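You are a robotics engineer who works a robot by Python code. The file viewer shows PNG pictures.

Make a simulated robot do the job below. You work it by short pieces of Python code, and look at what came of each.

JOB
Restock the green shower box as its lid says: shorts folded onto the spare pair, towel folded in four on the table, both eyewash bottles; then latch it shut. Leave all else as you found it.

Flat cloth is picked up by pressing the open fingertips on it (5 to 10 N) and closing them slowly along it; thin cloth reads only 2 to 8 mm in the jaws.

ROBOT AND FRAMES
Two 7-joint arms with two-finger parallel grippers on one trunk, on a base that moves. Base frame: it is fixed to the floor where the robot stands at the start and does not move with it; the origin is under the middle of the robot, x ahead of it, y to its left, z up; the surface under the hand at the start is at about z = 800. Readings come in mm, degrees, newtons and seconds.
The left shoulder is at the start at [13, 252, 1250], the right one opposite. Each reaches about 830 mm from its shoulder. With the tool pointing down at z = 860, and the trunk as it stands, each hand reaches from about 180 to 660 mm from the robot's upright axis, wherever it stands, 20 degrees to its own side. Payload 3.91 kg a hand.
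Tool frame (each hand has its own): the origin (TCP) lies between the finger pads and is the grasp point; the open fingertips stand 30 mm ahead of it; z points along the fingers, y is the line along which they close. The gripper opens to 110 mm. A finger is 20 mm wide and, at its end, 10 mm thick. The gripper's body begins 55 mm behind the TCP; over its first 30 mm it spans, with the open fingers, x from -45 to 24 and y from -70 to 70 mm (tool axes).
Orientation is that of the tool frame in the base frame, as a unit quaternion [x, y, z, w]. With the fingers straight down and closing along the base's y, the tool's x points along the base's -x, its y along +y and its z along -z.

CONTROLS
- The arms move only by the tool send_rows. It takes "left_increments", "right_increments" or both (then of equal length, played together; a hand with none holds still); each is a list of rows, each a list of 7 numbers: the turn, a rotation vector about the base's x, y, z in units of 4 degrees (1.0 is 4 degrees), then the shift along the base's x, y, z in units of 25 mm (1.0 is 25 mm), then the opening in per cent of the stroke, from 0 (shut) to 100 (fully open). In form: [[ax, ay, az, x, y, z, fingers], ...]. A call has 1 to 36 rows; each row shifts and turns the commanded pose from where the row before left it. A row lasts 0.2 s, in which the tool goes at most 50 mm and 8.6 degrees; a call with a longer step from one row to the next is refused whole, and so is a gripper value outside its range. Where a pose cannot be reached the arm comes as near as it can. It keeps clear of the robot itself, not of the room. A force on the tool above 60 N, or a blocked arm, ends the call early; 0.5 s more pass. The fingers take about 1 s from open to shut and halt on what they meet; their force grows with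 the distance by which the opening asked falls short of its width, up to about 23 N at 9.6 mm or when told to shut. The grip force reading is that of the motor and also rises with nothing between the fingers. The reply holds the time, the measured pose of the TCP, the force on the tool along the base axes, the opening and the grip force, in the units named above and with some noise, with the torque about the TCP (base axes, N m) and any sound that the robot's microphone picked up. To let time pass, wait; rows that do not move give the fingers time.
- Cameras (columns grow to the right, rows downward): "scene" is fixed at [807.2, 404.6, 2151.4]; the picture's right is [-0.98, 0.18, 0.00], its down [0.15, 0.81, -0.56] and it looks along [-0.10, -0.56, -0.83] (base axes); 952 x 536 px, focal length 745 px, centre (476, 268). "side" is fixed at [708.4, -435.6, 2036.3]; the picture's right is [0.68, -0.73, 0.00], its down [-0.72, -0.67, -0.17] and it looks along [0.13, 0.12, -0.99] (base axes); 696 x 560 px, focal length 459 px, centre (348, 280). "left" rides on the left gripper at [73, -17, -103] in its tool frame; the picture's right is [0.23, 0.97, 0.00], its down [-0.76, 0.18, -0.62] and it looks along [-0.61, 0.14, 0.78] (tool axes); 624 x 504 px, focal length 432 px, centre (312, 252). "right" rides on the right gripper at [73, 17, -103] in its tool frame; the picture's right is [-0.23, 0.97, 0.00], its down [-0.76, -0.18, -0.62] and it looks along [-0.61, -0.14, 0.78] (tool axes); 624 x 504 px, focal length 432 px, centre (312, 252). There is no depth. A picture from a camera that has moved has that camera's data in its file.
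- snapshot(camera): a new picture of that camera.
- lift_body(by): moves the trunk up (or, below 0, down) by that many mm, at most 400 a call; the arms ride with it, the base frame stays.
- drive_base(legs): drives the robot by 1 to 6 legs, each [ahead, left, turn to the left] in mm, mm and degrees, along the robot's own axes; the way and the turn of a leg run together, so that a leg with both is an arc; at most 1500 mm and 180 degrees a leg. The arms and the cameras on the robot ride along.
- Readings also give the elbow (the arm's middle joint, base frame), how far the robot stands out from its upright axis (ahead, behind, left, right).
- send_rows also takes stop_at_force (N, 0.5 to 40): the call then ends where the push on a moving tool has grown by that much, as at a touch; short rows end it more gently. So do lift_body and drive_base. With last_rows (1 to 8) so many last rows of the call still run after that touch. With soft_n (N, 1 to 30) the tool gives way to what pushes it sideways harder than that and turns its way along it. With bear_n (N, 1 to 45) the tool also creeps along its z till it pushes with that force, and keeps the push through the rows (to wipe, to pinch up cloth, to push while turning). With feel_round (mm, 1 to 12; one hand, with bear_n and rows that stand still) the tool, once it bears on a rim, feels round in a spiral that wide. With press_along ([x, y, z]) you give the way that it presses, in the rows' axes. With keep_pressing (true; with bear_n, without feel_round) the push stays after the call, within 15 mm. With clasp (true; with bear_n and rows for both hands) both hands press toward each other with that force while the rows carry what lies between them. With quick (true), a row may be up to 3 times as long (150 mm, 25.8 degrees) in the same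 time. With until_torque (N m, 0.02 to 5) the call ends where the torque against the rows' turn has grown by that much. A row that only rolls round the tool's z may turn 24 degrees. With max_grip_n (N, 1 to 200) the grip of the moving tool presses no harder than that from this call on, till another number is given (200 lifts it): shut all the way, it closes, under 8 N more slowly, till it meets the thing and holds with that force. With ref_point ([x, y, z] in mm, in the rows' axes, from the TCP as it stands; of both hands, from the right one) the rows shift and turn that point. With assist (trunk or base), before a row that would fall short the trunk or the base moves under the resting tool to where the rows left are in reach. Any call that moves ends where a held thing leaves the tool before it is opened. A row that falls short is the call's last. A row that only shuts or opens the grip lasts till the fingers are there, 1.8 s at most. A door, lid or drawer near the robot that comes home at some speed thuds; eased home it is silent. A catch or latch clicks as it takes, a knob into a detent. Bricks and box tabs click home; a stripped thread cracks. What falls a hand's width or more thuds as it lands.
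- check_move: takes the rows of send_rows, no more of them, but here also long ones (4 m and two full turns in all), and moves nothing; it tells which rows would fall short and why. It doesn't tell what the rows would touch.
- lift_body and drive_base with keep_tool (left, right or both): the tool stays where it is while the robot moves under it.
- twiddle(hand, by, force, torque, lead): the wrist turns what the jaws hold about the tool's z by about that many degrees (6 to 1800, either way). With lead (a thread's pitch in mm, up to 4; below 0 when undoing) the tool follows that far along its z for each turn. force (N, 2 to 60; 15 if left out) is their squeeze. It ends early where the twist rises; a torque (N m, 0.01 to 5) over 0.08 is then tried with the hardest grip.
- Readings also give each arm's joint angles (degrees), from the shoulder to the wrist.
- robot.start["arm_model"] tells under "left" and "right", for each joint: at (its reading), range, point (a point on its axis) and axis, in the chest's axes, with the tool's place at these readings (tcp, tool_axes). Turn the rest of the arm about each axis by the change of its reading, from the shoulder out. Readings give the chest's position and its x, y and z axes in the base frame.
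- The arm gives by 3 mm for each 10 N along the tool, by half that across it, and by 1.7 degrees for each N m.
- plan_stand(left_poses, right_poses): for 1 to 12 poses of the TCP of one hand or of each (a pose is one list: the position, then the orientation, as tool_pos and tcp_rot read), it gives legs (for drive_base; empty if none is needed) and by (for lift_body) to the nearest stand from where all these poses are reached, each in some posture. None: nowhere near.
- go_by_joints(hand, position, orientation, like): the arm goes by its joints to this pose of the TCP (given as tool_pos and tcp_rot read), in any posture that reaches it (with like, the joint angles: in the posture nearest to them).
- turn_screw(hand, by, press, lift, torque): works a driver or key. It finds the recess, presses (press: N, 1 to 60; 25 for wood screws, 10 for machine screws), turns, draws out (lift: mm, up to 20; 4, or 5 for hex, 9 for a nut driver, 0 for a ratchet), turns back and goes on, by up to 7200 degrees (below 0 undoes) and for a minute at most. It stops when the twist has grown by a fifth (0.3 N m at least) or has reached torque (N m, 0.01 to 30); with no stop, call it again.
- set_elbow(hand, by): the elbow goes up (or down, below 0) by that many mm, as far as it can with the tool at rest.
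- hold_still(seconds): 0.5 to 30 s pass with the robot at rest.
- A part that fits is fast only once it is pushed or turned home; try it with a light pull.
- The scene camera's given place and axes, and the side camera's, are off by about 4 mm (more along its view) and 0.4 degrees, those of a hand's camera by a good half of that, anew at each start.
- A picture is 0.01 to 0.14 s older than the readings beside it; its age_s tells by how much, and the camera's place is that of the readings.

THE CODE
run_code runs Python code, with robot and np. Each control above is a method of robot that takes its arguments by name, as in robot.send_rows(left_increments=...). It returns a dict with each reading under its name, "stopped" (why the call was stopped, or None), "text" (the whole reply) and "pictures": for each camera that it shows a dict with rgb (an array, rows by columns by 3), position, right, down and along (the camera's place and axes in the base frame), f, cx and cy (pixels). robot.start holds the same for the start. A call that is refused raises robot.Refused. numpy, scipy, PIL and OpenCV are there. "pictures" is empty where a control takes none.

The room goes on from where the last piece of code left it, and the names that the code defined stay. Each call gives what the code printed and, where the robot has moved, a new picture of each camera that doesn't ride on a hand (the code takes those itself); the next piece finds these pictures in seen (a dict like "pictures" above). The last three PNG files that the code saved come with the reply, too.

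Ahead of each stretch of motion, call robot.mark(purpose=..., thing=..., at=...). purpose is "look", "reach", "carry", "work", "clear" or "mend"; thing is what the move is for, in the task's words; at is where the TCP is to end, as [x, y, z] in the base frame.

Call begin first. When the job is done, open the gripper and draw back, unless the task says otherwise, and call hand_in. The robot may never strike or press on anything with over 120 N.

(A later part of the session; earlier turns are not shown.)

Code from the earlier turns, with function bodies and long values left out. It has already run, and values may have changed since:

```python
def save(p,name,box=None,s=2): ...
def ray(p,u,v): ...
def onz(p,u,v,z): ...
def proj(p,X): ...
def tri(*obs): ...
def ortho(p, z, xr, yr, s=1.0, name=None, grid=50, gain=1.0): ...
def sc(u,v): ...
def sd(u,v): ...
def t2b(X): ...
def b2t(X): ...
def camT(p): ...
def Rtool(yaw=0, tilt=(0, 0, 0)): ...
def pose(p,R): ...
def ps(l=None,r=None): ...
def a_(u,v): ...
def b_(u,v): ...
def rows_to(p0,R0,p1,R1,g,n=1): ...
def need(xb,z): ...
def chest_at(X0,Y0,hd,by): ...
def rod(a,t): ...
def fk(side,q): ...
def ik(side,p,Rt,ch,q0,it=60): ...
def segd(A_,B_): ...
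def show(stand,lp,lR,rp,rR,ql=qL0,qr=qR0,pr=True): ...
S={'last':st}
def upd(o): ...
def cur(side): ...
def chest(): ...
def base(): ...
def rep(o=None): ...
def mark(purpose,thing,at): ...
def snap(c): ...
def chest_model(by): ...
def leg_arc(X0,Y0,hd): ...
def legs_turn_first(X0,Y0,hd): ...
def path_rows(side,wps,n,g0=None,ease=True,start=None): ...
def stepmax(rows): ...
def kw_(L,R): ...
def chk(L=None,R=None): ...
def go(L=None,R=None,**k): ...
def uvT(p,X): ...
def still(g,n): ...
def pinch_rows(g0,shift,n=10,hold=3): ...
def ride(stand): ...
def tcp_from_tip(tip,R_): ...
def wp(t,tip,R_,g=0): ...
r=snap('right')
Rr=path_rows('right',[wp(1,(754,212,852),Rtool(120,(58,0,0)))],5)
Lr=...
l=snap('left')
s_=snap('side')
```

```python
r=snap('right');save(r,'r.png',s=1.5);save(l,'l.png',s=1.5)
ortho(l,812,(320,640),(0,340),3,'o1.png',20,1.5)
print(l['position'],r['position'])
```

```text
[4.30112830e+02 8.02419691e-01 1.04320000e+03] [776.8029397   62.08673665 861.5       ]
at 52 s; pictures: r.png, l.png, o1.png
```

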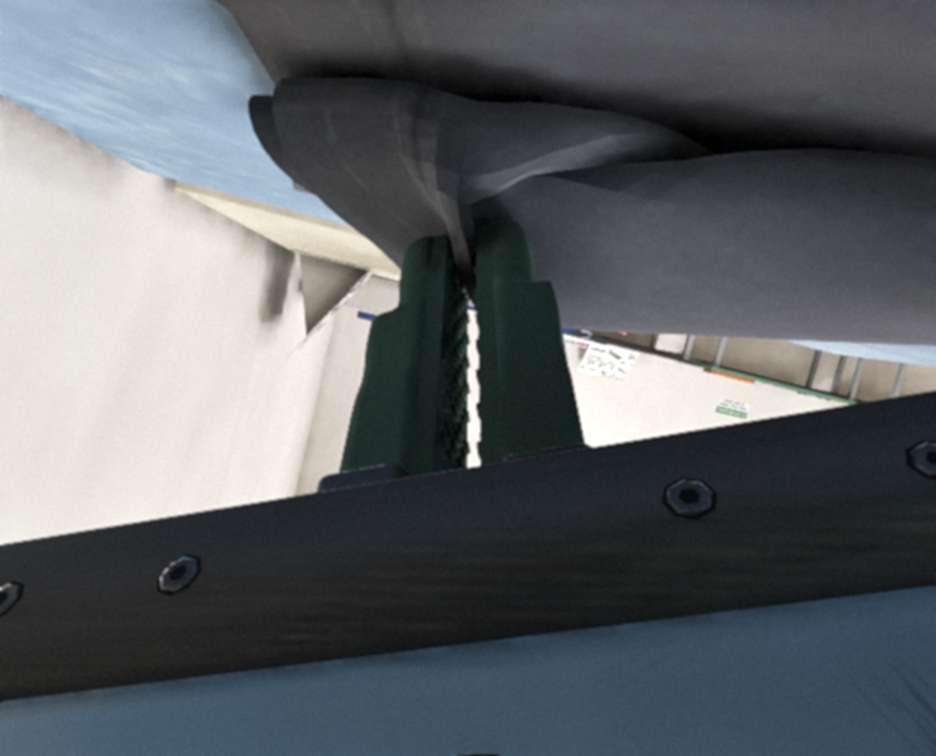

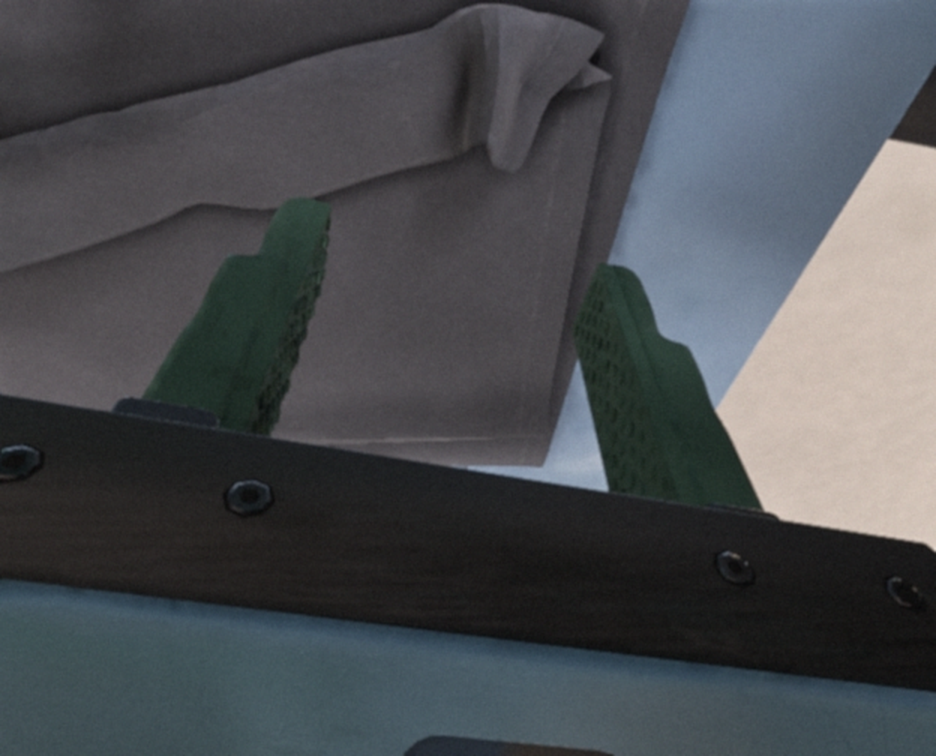

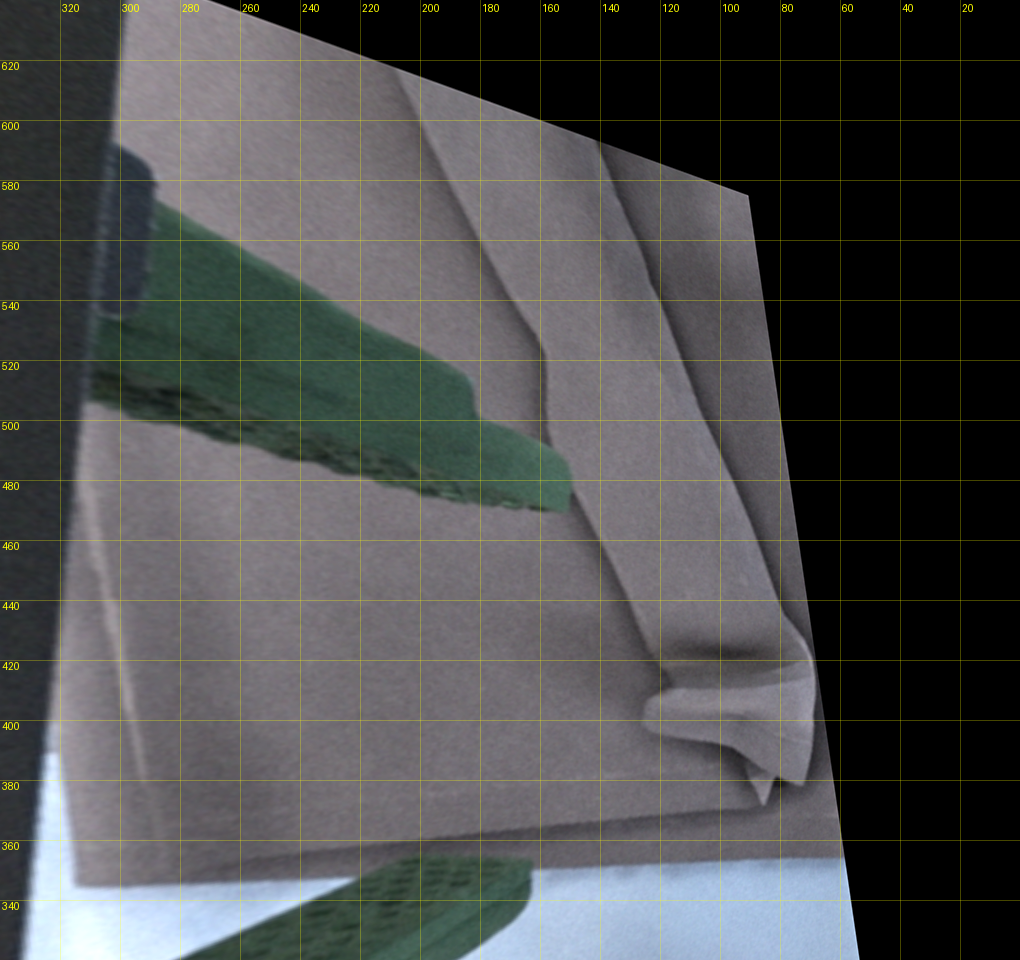

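```python
edge=np.array([(745,251),(700,240),(650,221),(600,199),(550,172),(520,153),(490,150)])
def height_on(cam,u,v,edge,ref,zref):
    o,d=ray(cam,u,v);best=None
    for t in np.arange(60,500,0.5):
        X=o+d*t;uv=proj(ref,X);q=onz(ref,uv[0],uv[1],zref)
        if edge[:,0].min()<q[0]<edge[:,0].max():
            e=abs(np.interp(q[0],edge[::-1,0],edge[::-1,1])-q[1])
            if best is None or e<best[0]: best=(e,X)
    return best[1].round(),round(best[0],1)
for u,v in((600,331),(700,336),(800,340),(930,345)): print(height_on(r,u/1.5,v/1.5,edge,s_,815))
print('kink',tri((l,200/1.5,205/1.5),uvT(s_,(517,152,815))))
save(s_,'a.png',(30,110,190,330),6)
```

```text
(array([718., 218., 857.]), np.float64(0.1))
(array([694., 215., 852.]), np.float64(0.1))
(array([671., 209., 847.]), np.float64(0.0))
(array([642., 202., 840.]), np.float64(0.0))
kink (array([517.5, 148.7, 824.3]), [1.8, 1.8])
at 52 s; pictures: a.png
```

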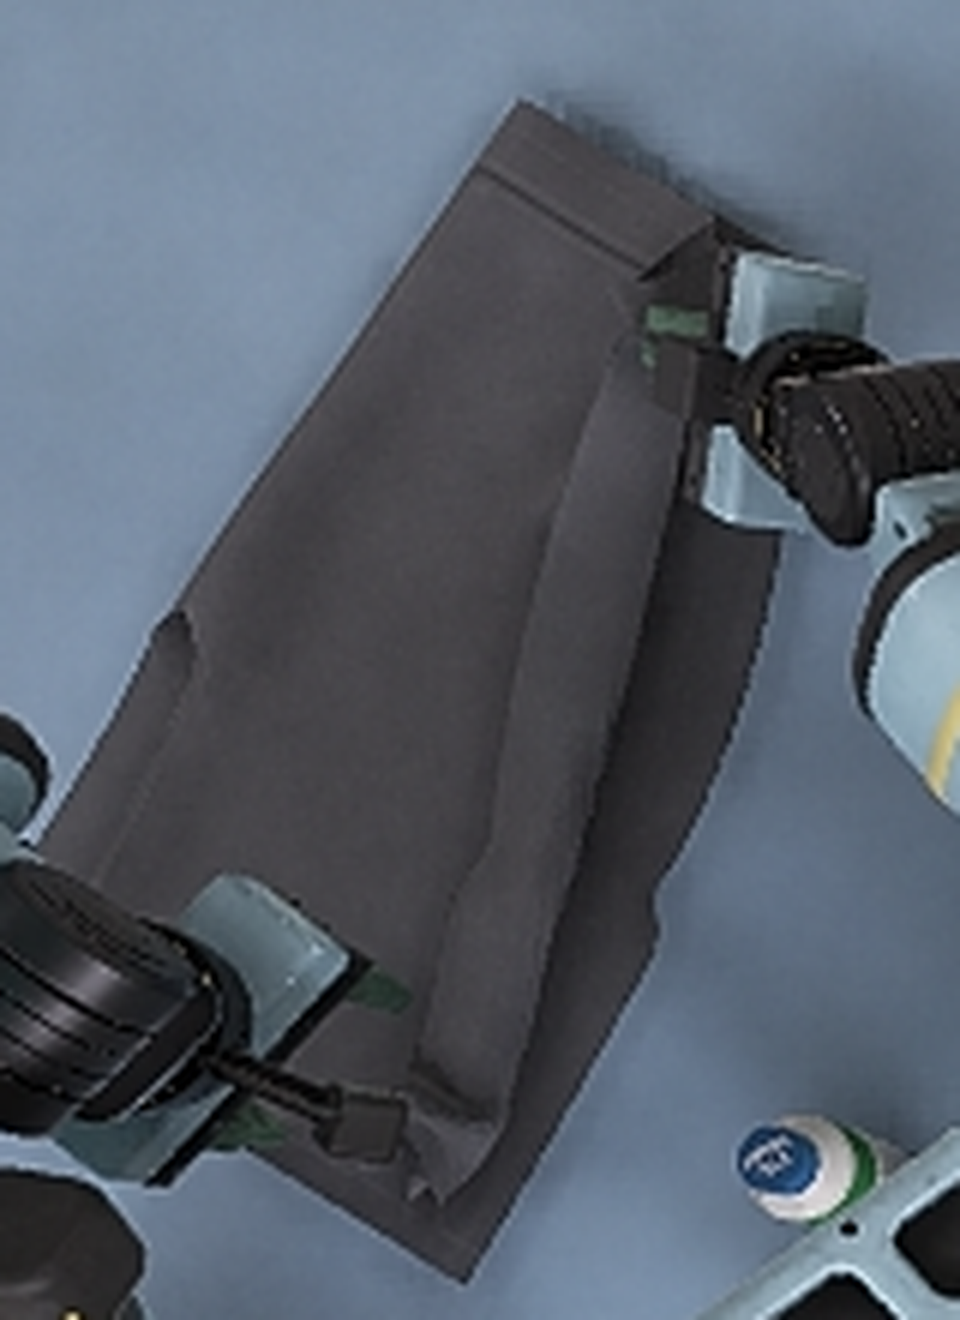

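```python
mark('mend','shorts',(500,40,845))
Lr=path_rows('left',[(0.6,(495,180,900),Rtool(102),95),(1,(505,188,845),Rtool(108),100)],9)
if chk(Lr): go(Lr)
l=snap('left');save(l,'l.png',s=1.2)
Lr=path_rows('left',[(1,(503,40,844),Rtool(106),100)],11)
if abs(S['last']['left_wrist_force'][2])<1.0 and chk(Lr): go(Lr)
l=snap('left');s_=snap('side');save(l,'l2.png',s=1.2)
ortho(s_,815,(280,880),(-50,450),1.8,'o2.png',50,1.3)
```

```text
[(np.float64(30.0), np.float64(4.3))] every row is in reach
t 54.1 stopped: None base [142.5  39.   23.4] trunk [-385.0, 129.0]
  left [505.6 188.4 844.4] z [-0. -0. -1.] y [-0.95 -0.31  0.  ] F [-0.1 -0.1  0. ] w 109.0 gf 0.0 q [111.  13. -98. 108. -99.  83.   0.] el [ 388.  470. 1075.]
  right [753.9 187.5 867.9] z [ 0.    0.85 -0.53] y [-0.86 -0.27 -0.43] F [-0.2 -0.1  0. ] w 4.9 gf 21.3 q [ 91.  40. -75.  86. 106. -35. -73.] el [ 608. -243. 1003.]
  >> ["left joints allow a turn about the tool's z of: [170.0, -180.0]"]
[(np.float64(16.8), np.float64(0.2))] every row is in reach
t 56.7 stopped: None base [142.5  39.   23.4] trunk [-385.0, 129.0]
  left [503.4  39.5 844.1] z [ 0. -0. -1.] y [-0.96 -0.28  0.  ] F [-0.1  0.1 -0.1] w 109.0 gf 0.1 q [109. -11. -98.  93. -99.  85.   9.] el [ 432.  338. 1068.]
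  right [753.9 187.4 867.9] z [-0.    0.85 -0.53] y [-0.86 -0.27 -0.43] F [-0.2 -0.2 -0.1] w 4.9 gf 21.3 q [ 91.  40. -75.  86. 106. -35. -73.] el [ 608. -243. 1003.]
  >> ["left joints allow a turn about the tool's z of: [180.0, -170.0]"]
at 57 s; pictures: scene, side, l.png, l2.png, o2.png
```

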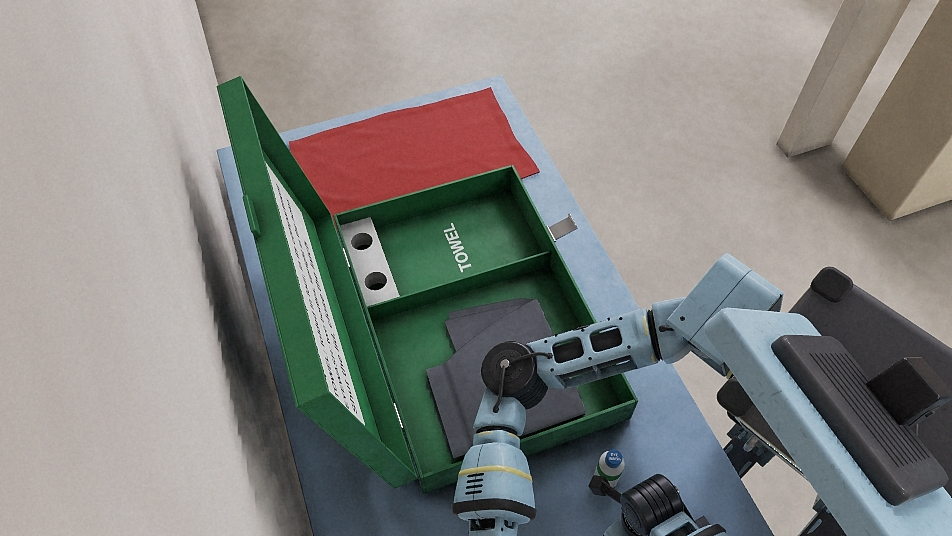

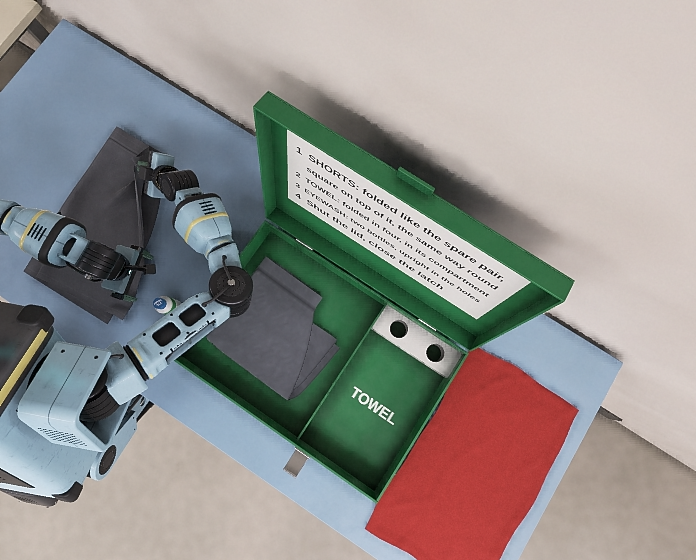

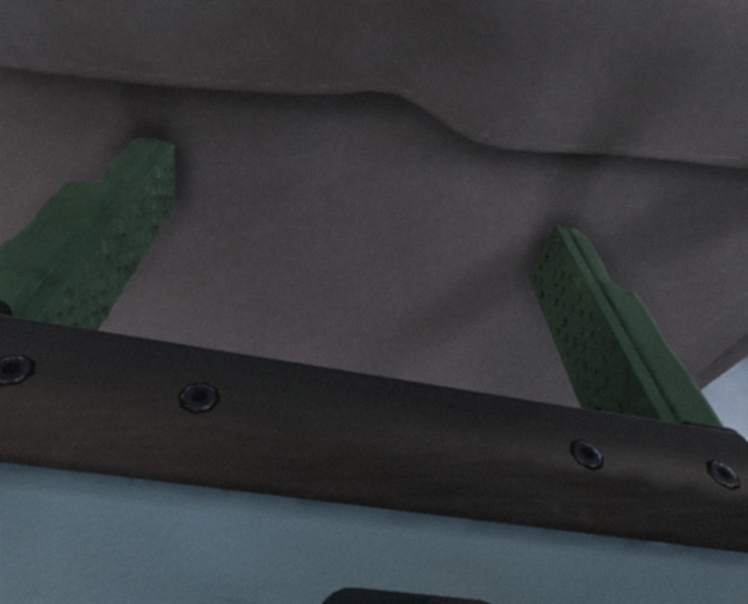

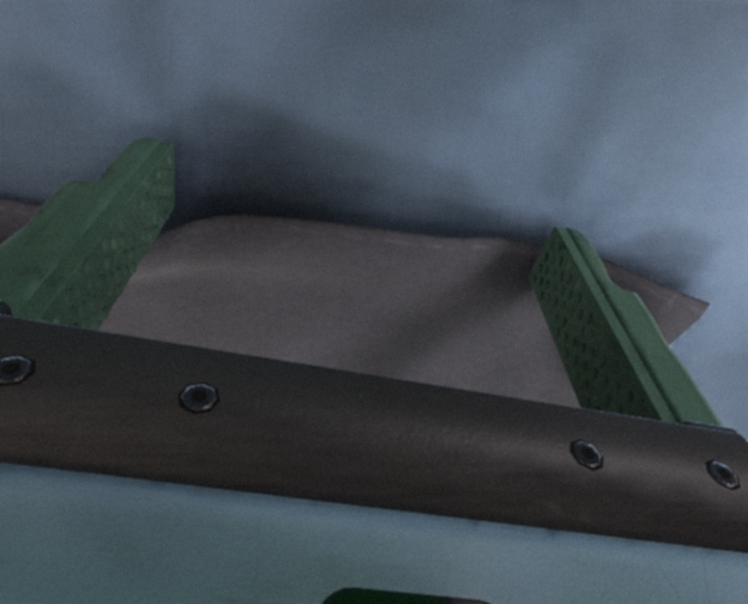

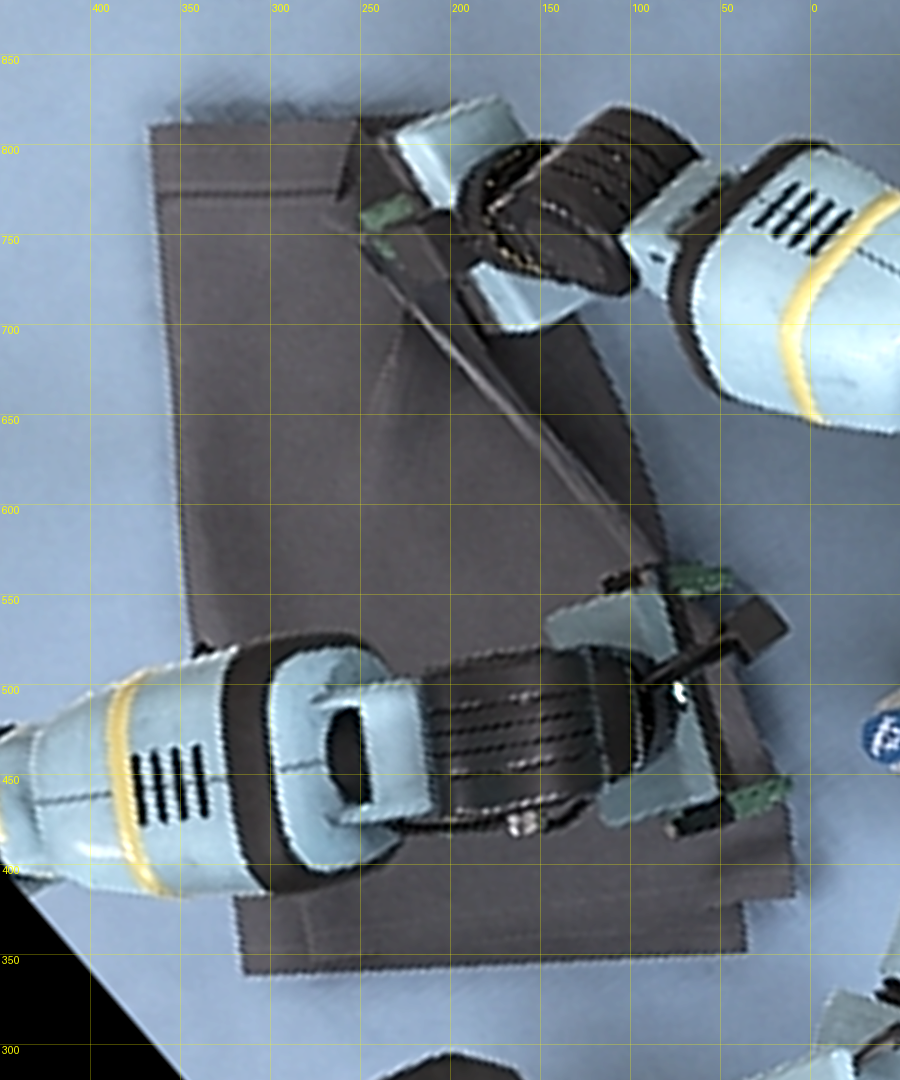

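```python
mark('clear','shorts',(745,215,930))
p,R_=cur('right')
Rr=path_rows('right',[(1,p+[4,-16,0],R_,0)],3)
st1=(p+[4,-16,0],R_)
Rr+=still(30,1)+still(60,1)+path_rows('right',[(0.35,p+[2,-28,25],Rtool(116,(48,0,0)),70),(1,(745,215,945),Rtool(108,(5,0,0)),70)],10,g0=65,start=st1)
Lr=path_rows('left',[(0.3,(495,45,900),Rtool(103),90),(1,(440,230,960),Rtool(92),70)],15)
if chk(Lr,Rr): go(Lr,Rr)
r=snap('right');s_=snap('side');save(r,'r.png',s=1.2)
ortho(s_,815,(280,880),(-50,450),1.8,'o2.png',50,1.3)
```

```text
[(np.float64(26.4), np.float64(1.3)), (np.float64(15.3), np.float64(8.3))] every row is in reach
t 60.5 stopped: None base [142.6  38.9  23.4] trunk [-385.0, 129.0]
  left [439.2 230.4 960.2] z [ 0. -0. -1.] y [-1.   -0.03 -0.  ] F [-0.  -0.2 -0.3] w 76.6 gf 0.2 q [118.  24. -84. 127. -87.  95.  -9.] el [ 350.  525. 1124.]
  right [744.7 215.3 945.3] z [ 0.    0.09 -1.  ] y [-0.95 -0.31 -0.03] F [ 0.2  0.1 -0.1] w 77.1 gf 0.0 q [122.  16. -94.  66.  96. -84. -34.] el [ 630.  -88. 1140.]
  >> ["left joints allow a turn about the tool's z of: [160.0, -180.0]", "right joints allow a turn about the tool's z of: [210.0, -130.0]"]
at 61 s; pictures: scene, side, r.png, o2.png
```

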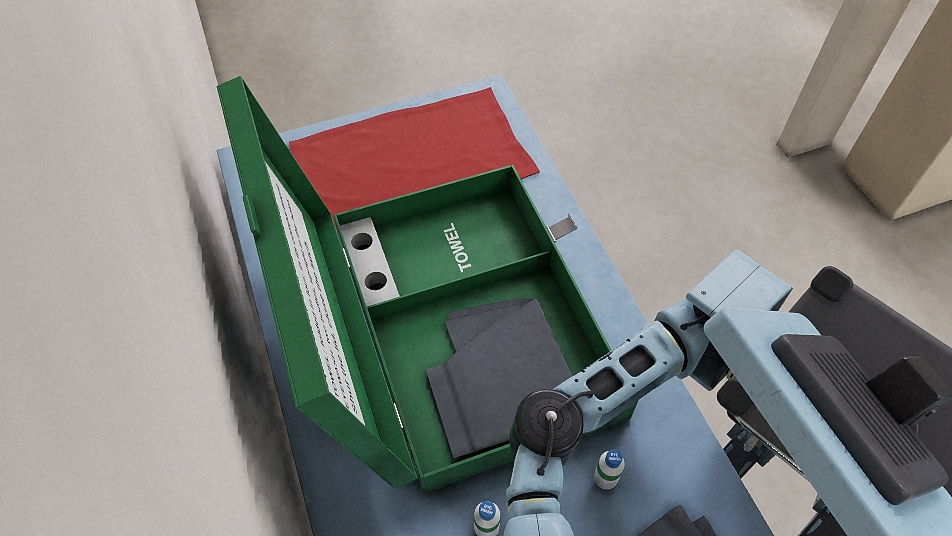

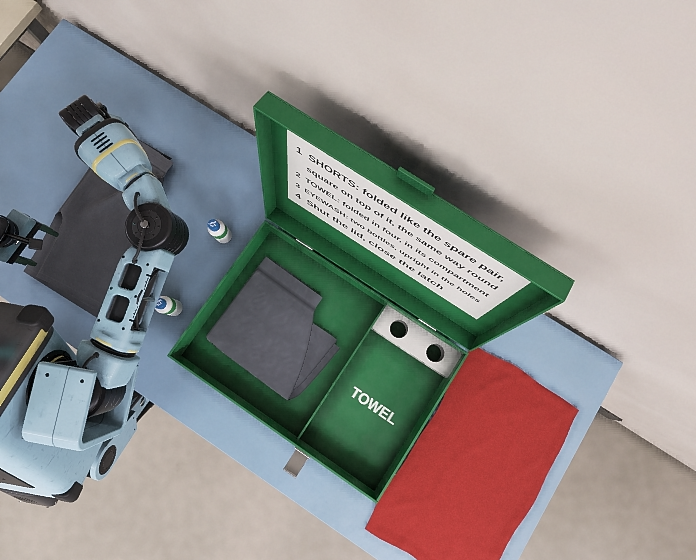

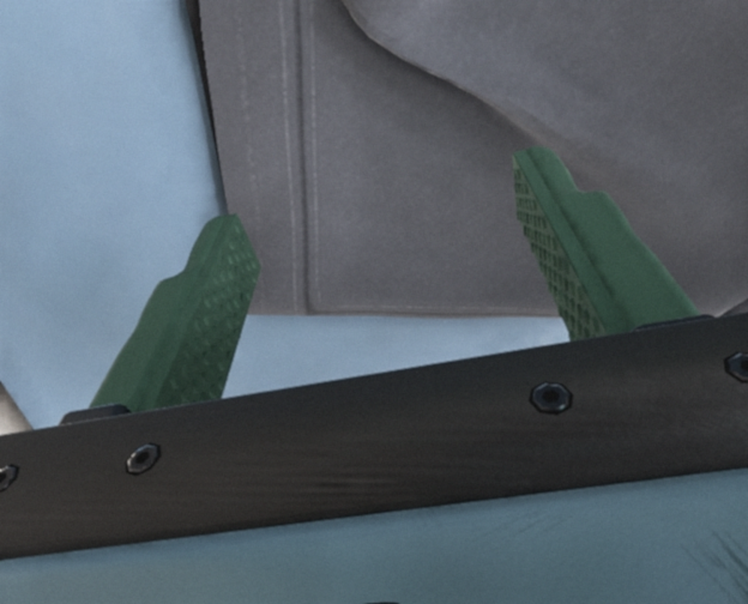

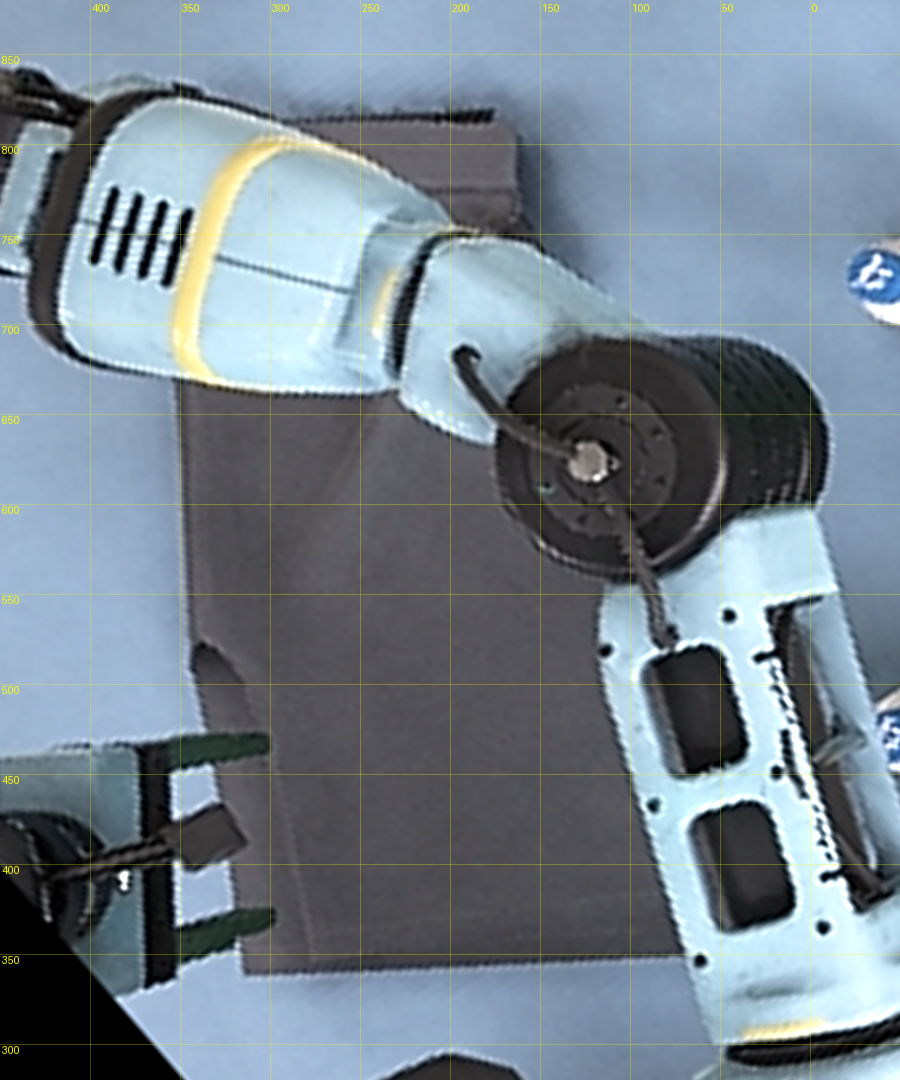

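```python
mark('reach','shorts',(545,297,840))
rep(robot.drive_base(legs=[leg_arc(130,195,0)]))
rep(robot.lift_body(by=115))
Lr=path_rows('left',[(1,(540,300,950),Rtool(92),73)],12)
Rr=path_rows('right',[(0.5,(590,40,1020),Rtool(80),40),(1,(430,20,930),Rtool(80),0)],12)
chk(Lr,Rr)
```

```text
t 62.9 stopped: None base [129.7 201.5   0.3] trunk [-386.0, 129.0]
  left [477.3 254.8 960. ] z [ 0. -0. -1.] y [-0.93  0.37 -0.  ] F [-0.2  0.2 -0.1] w 76.6 gf 0.0 q [118.  24. -84. 126. -87.  95.  -9.] el [ 513.  560. 1124.]
  right [751.2 119.5 945.1] z [ 0.04  0.08 -1.  ] y [-0.99  0.1  -0.03] F [0.  0.2 0. ] w 77.1 gf 0.1 q [122.  16. -94.  66.  96. -84. -34.] el [ 526. -114. 1139.]
t 64.9 stopped: None base [129.7 201.8   0.3] trunk [-501.0, 14.0]
  left [ 477.6  254.9 1074. ] z [ 0. -0. -1.] y [-0.93  0.36 -0.  ] F [0.1 0.2 0.2] w 76.6 gf 0.0 q [ 94.  24. -80. 117. -92.  99. -19.] el [ 459.  560. 1218.]
  right [ 751.5  119.6 1058.7] z [ 0.04  0.08 -1.  ] y [-0.99  0.1  -0.03] F [0.4 0.1 0.6] w 77.1 gf 0.0 q [ 90.   3. -60.  42.  64. -97. -50.] el [ 477.  -44. 1204.]
[(np.float64(15.1), np.float64(2.4)), (np.float64(36.3), np.float64(1.4))] every row is in reach
at 65 s; pictures: scene, side
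```

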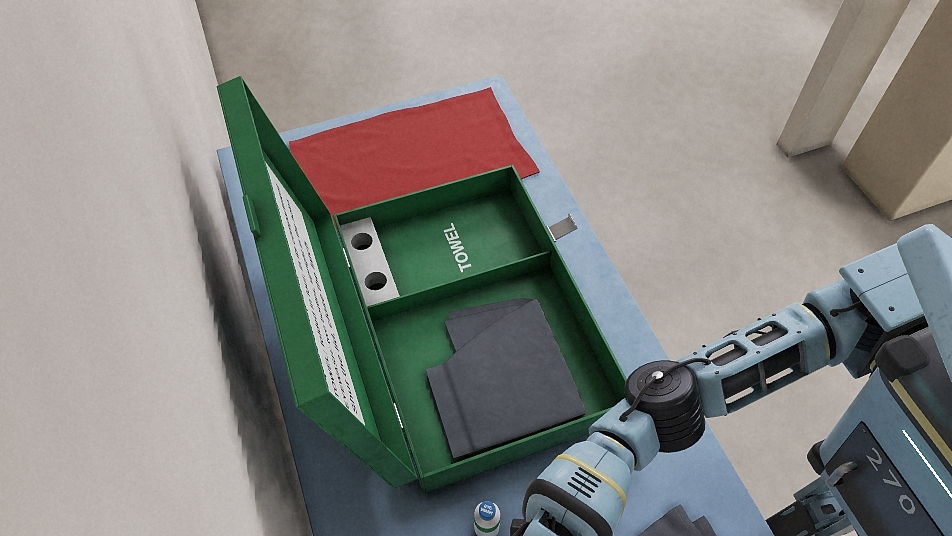

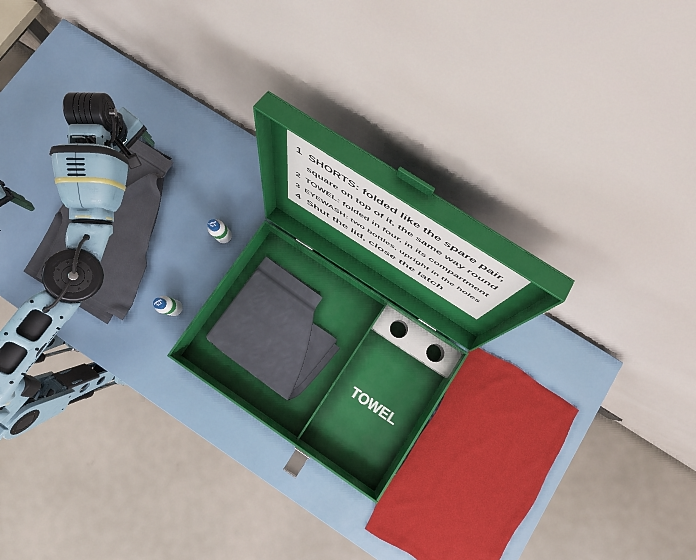

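```python
l=snap('left');r=snap('right');s_=snap('side')
ortho(s_,810,(300,860),(-30,420),1.8,'o1.png',50,1.4)
ortho(r,810,(300,860),(-30,420),1.8,'o2.png',50,1.3)
ortho(l,810,(300,860),(-30,420),1.8,'o3.png',50,1.3)
```

```text
at 65 s; pictures: o1.png, o2.png, o3.png
```

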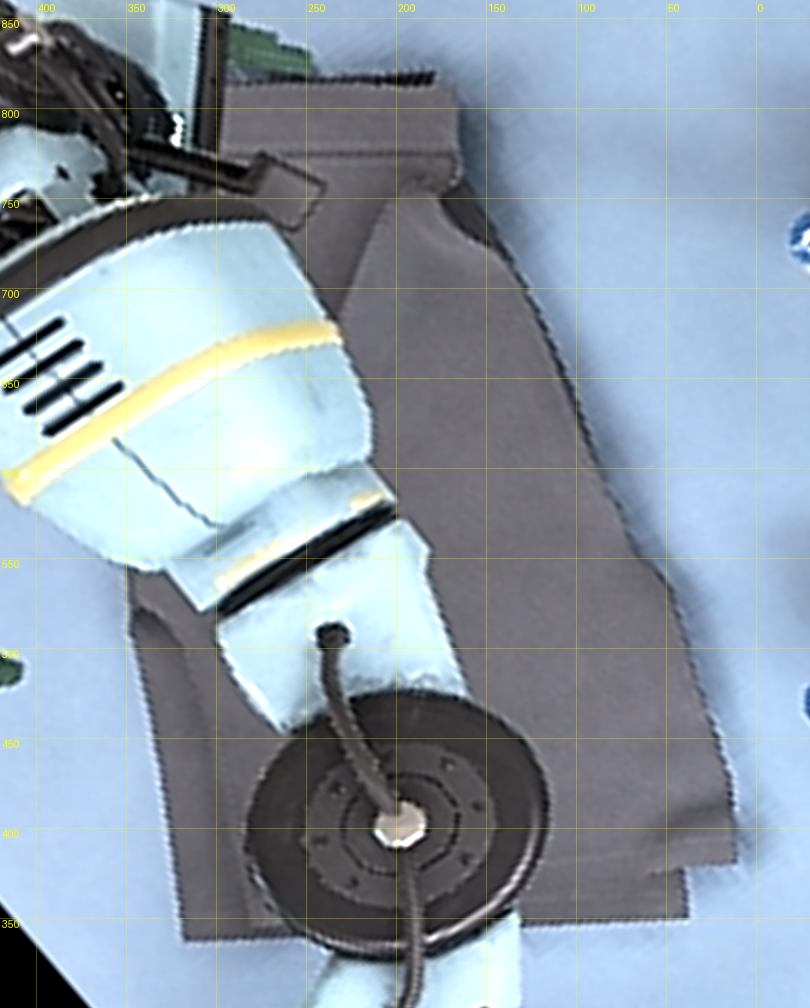

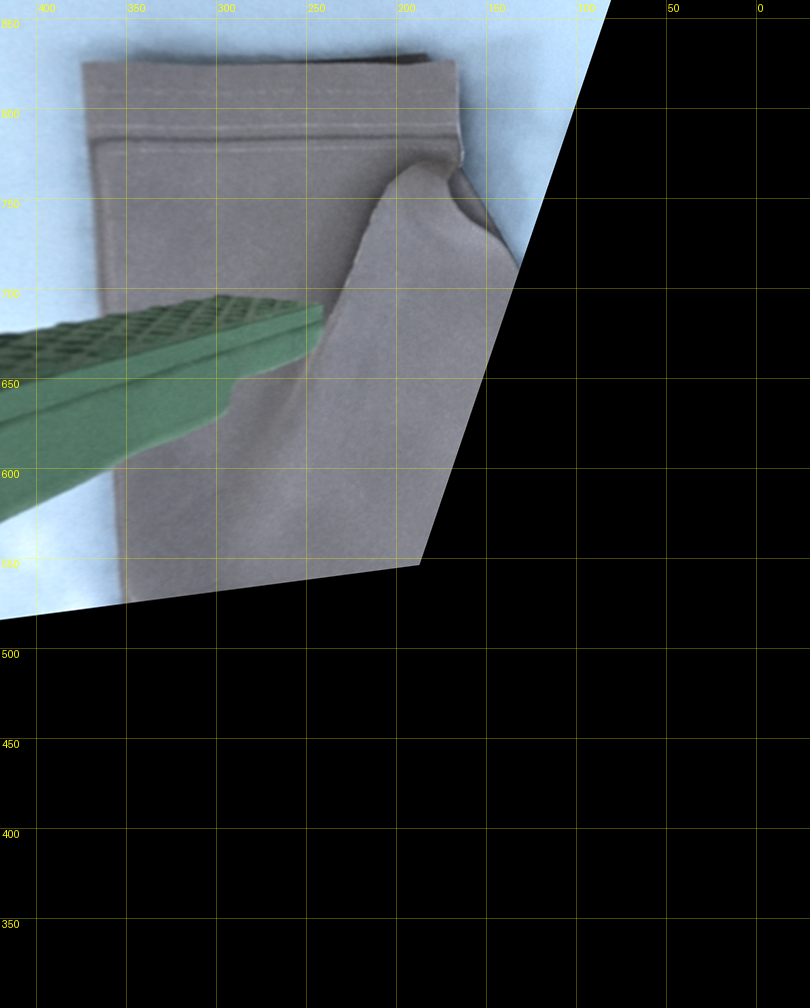

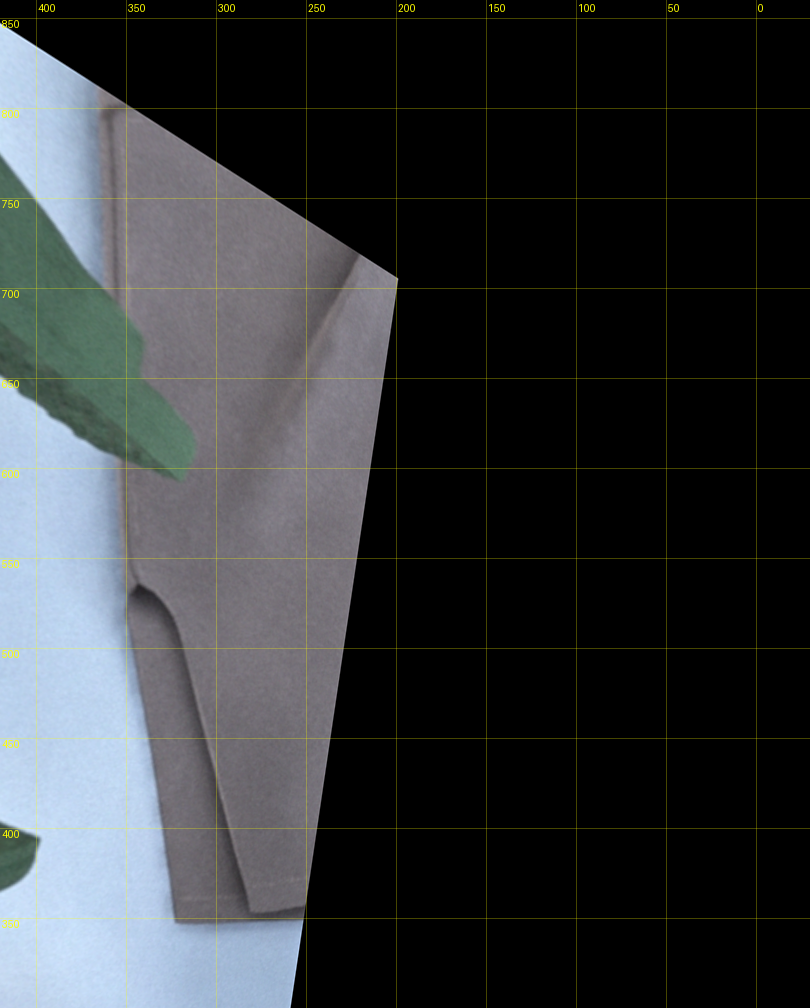

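```python
mark('mend','shorts',(366,31,836))
Lr=path_rows('left',[(1,(535,300,930),Rtool(92),73)],14)
Rr=path_rows('right',[(0.45,(570,55,1010),Rtool(85),35),(0.85,(405,25,910),Rtool(90),0),(1,(395,23,870),Rtool(90),0)],14)
if chk(Lr,Rr): go(Lr,Rr)
r=snap('right');save(r,'r.png',s=1.2)
ortho(r,807,(320,480),(-30,130),5,'o2.png',10,1.3)
```

```text
[(np.float64(14.4), np.float64(2.1)), (np.float64(49.6), np.float64(1.1))] every row is in reach
t 68.1 stopped: None base [129.7 201.7   0.3] trunk [-501.0, 14.0]
  left [534.4 299.8 931. ] z [-0.    0.01 -1.  ] y [-1.   -0.03  0.  ] F [-0.2  0.1 -0.1] w 79.5 gf 0.0 q [  81.   30.  -88.  105. -108.   87.  -12.] el [ 433.  589. 1147.]
  right [394.3  22.1 871.1] z [ 0. -0. -1.] y [-1. -0. -0.] F [ 0.1  0.1 -0.1] w 0.0 gf 18.2 q [ 56.  47. -82. 131.  51. -90.  -8.] el [ 326. -279. 1079.]
  >> ["left joints allow a turn about the tool's z of: [160.0, -200.0]", "right joints allow a turn about the tool's z of: [210.0, -190.0]"]
at 68 s; pictures: scene, side, r.png, o2.png
```

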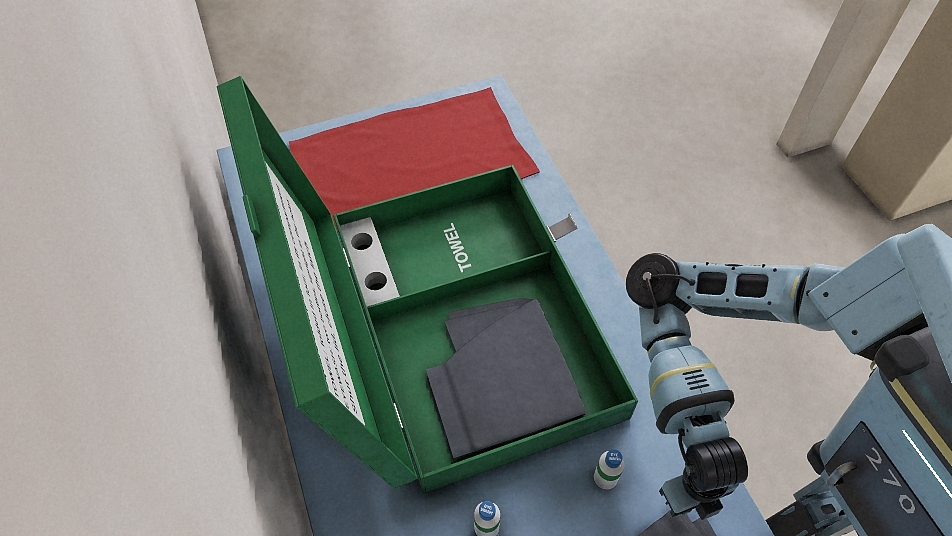

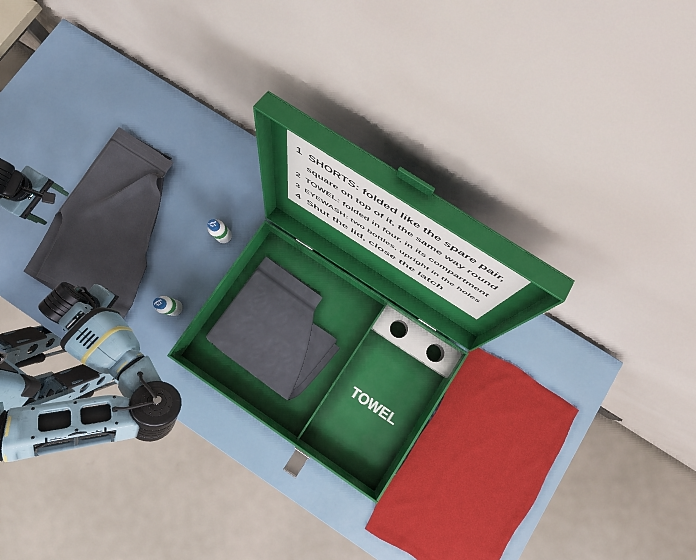

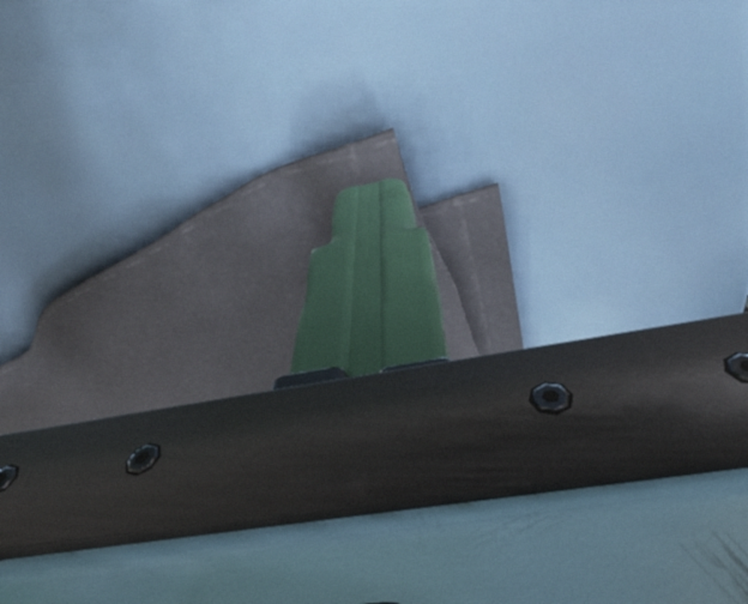

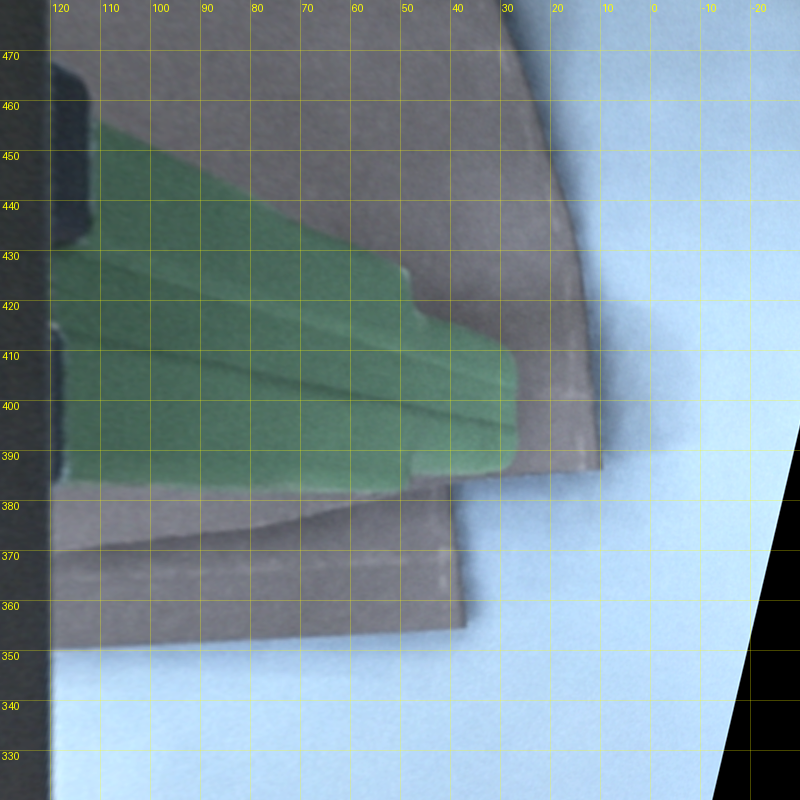

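```python
Rr=path_rows('right',[(1,(400,20,838),Rtool(90),0)],4)
go(None,Rr)
d=t2b((-29,7,0))/25/6
o=go(None,still(0,4)+[[0,0,0,float(d[0]),float(d[1]),0,0.]]*6+still(0,1),bear_n=3)
s_=snap('side');r=snap('right');save(r,'r.png',s=1.2)
ortho(s_,810,(300,860),(-30,420),1.8,'o1.png',50,1.4)
```

```text
t 69.1 stopped: None base [129.7 201.7   0.3] trunk [-501.0, 14.0]
  left [534.3 299.6 930.9] z [ 0.  0. -1.] y [-1.   -0.03 -0.  ] F [-0.2  0.1 -0.2] w 79.5 gf 0.1 q [  81.   30.  -88.  105. -108.   87.  -12.] el [ 433.  589. 1147.]
  right [399.6  20.2 838.3] z [ 0. -0. -1.] y [-1. -0. -0.] F [0.1 0.2 0.2] w 0.0 gf 18.3 q [ 54.  47. -84. 126.  48. -86. -11.] el [ 321. -275. 1069.]
  >> ["right joints allow a turn about the tool's z of: [230.0, -190.0]"]
t 71.5 stopped: None base [129.7 201.7   0.3] trunk [-501.0, 14.0]
  left [534.3 299.7 930.9] z [ 0.  0. -1.] y [-1.   -0.03 -0.  ] F [-0.2  0.  -0.1] w 79.5 gf 0.1 q [  81.   30.  -88.  105. -108.   87.  -12.] el [ 433.  589. 1147.]
  right [371.7  27.9 834.3] z [ 0. -0. -1.] y [-1. -0. -0.] F [1.5 0.3 2.9] w 0.0 gf 17.7 q [ 52.  46. -85. 130.  44. -88.  -7.] el [ 313. -273. 1059.]
  >> ["right joints allow a turn about the tool's z of: [240.0, -200.0]"]
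at 72 s; pictures: scene, side, r.png, o1.png
```

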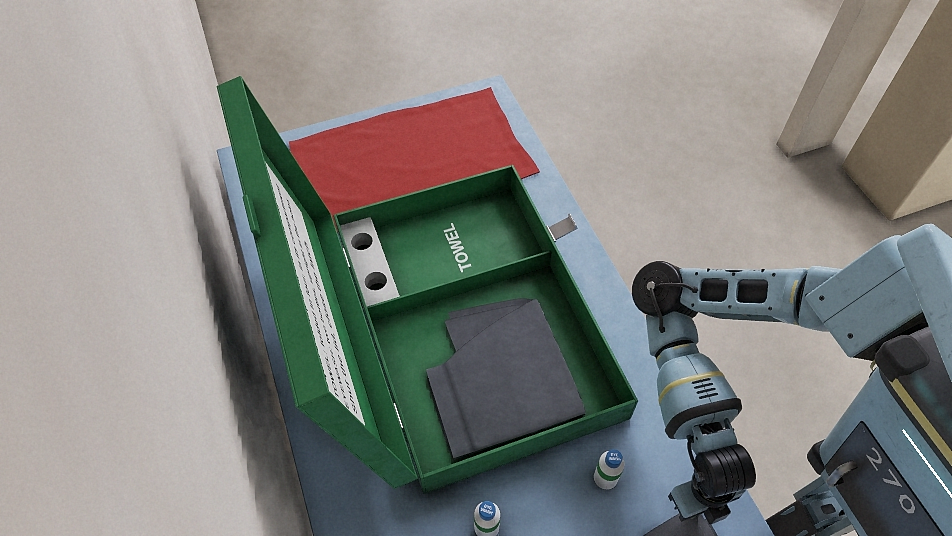

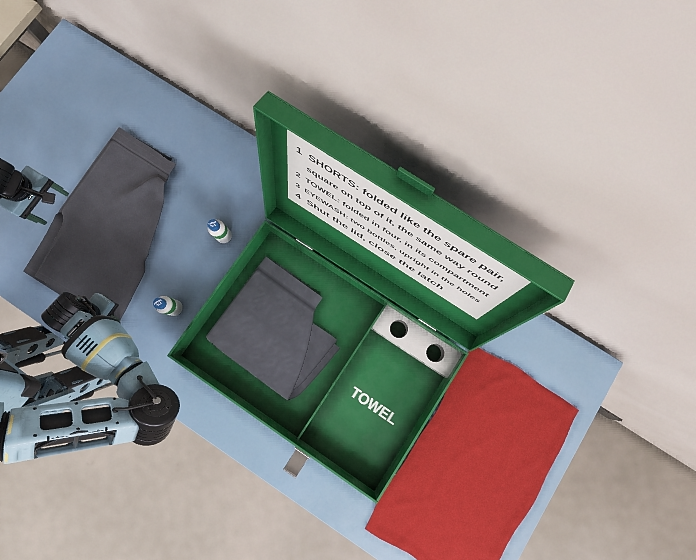

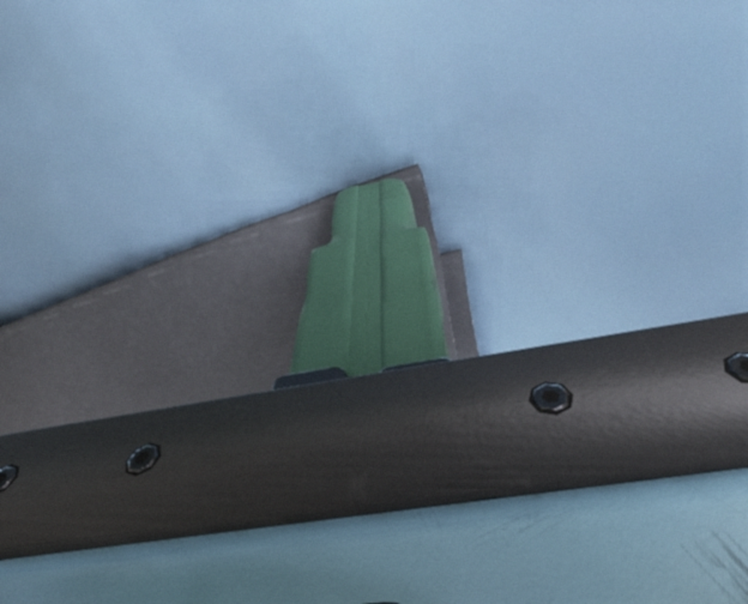

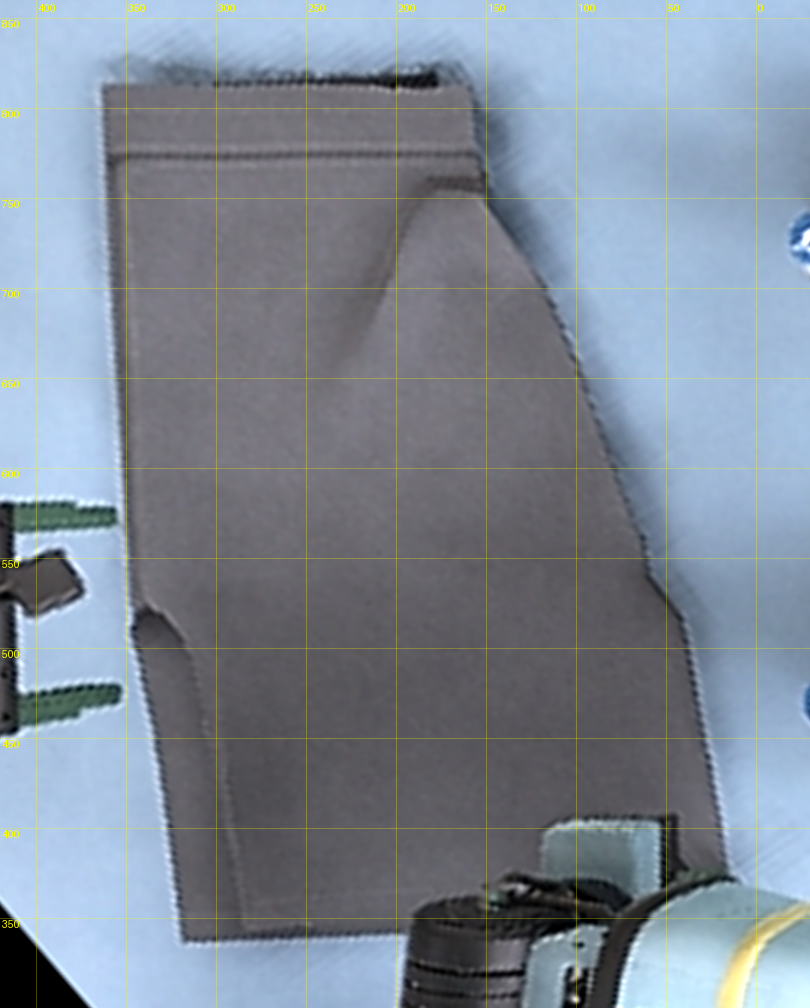

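```python
mark('reach','shorts',(550,108,838))
Lr=path_rows('left',[(0.7,(541,294,880),Rtool(92.7),73),(1,(541,294,846),Rtool(92.7),73)],13)
Rr=path_rows('right',[(0.2,(376,30,868),Rtool(90),5),(0.7,(540,103,885),Rtool(92.7),73),(1,(550,108,846),Rtool(92.7),73)],13)
if chk(Lr,Rr):
    go(Lr,Rr)
    o=go(still(73,5),still(73,5),bear_n=8)
    print(o['left_moment'],o['right_moment'])
l=snap('left');r=snap('right');save(l,'l.png',s=1.2);save(r,'r.png',s=1.2)
```

```text
[(np.float64(8.8), np.float64(0.1)), (np.float64(47.2), np.float64(0.5))] every row is in reach
t 74.6 stopped: None base [129.7 201.7   0.3] trunk [-501.0, 14.0]
  left [541.1 293.8 846.2] z [-0.  0. -1.] y [-1.   -0.05  0.  ] F [-0.2  0.  -0.1] w 79.5 gf 0.1 q [  74.   26.  -92.   95. -115.   79.  -15.] el [ 424.  569. 1108.]
  right [548.9 107.6 844.3] z [-0. -0. -1.] y [-1.   -0.05  0.  ] F [-0.1  0.1 -0.2] w 80.3 gf 0.1 q [ 64.  24. -78.  93.  57. -88. -26.] el [ 403. -162. 1065.]
  >> ["left joints allow a turn about the tool's z of: [160.0, -220.0]", "right joints allow a turn about the tool's z of: [240.0, -150.0]"]
t 75.8 stopped: None base [129.7 201.7   0.3] trunk [-501.0, 14.0]
  left [541.1 294.  837.6] z [ 0.    0.01 -1.  ] y [-1.   -0.05 -0.  ] F [-1.2  1.5 10.3] w 79.5 gf 0.0 q [  73.   26.  -93.   94. -116.   78.  -16.] el [ 423.  567. 1104.]
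  right [548.8 107.1 836.6] z [-0. -0. -1.] y [-1.   -0.05  0.  ] F [-1.  -1.   8.9] w 80.3 gf 0.0 q [ 63.  24. -79.  92.  56. -86. -27.] el [ 402. -161. 1062.]
  >> ["left joints allow a turn about the tool's z of: [160.0, -220.0]", "right joints allow a turn about the tool's z of: [240.0, -150.0]"]
[0.04, -0.08, 0.04] [-0.05, -0.08, -0.01]
at 76 s; pictures: scene, side, l.png, r.png
```

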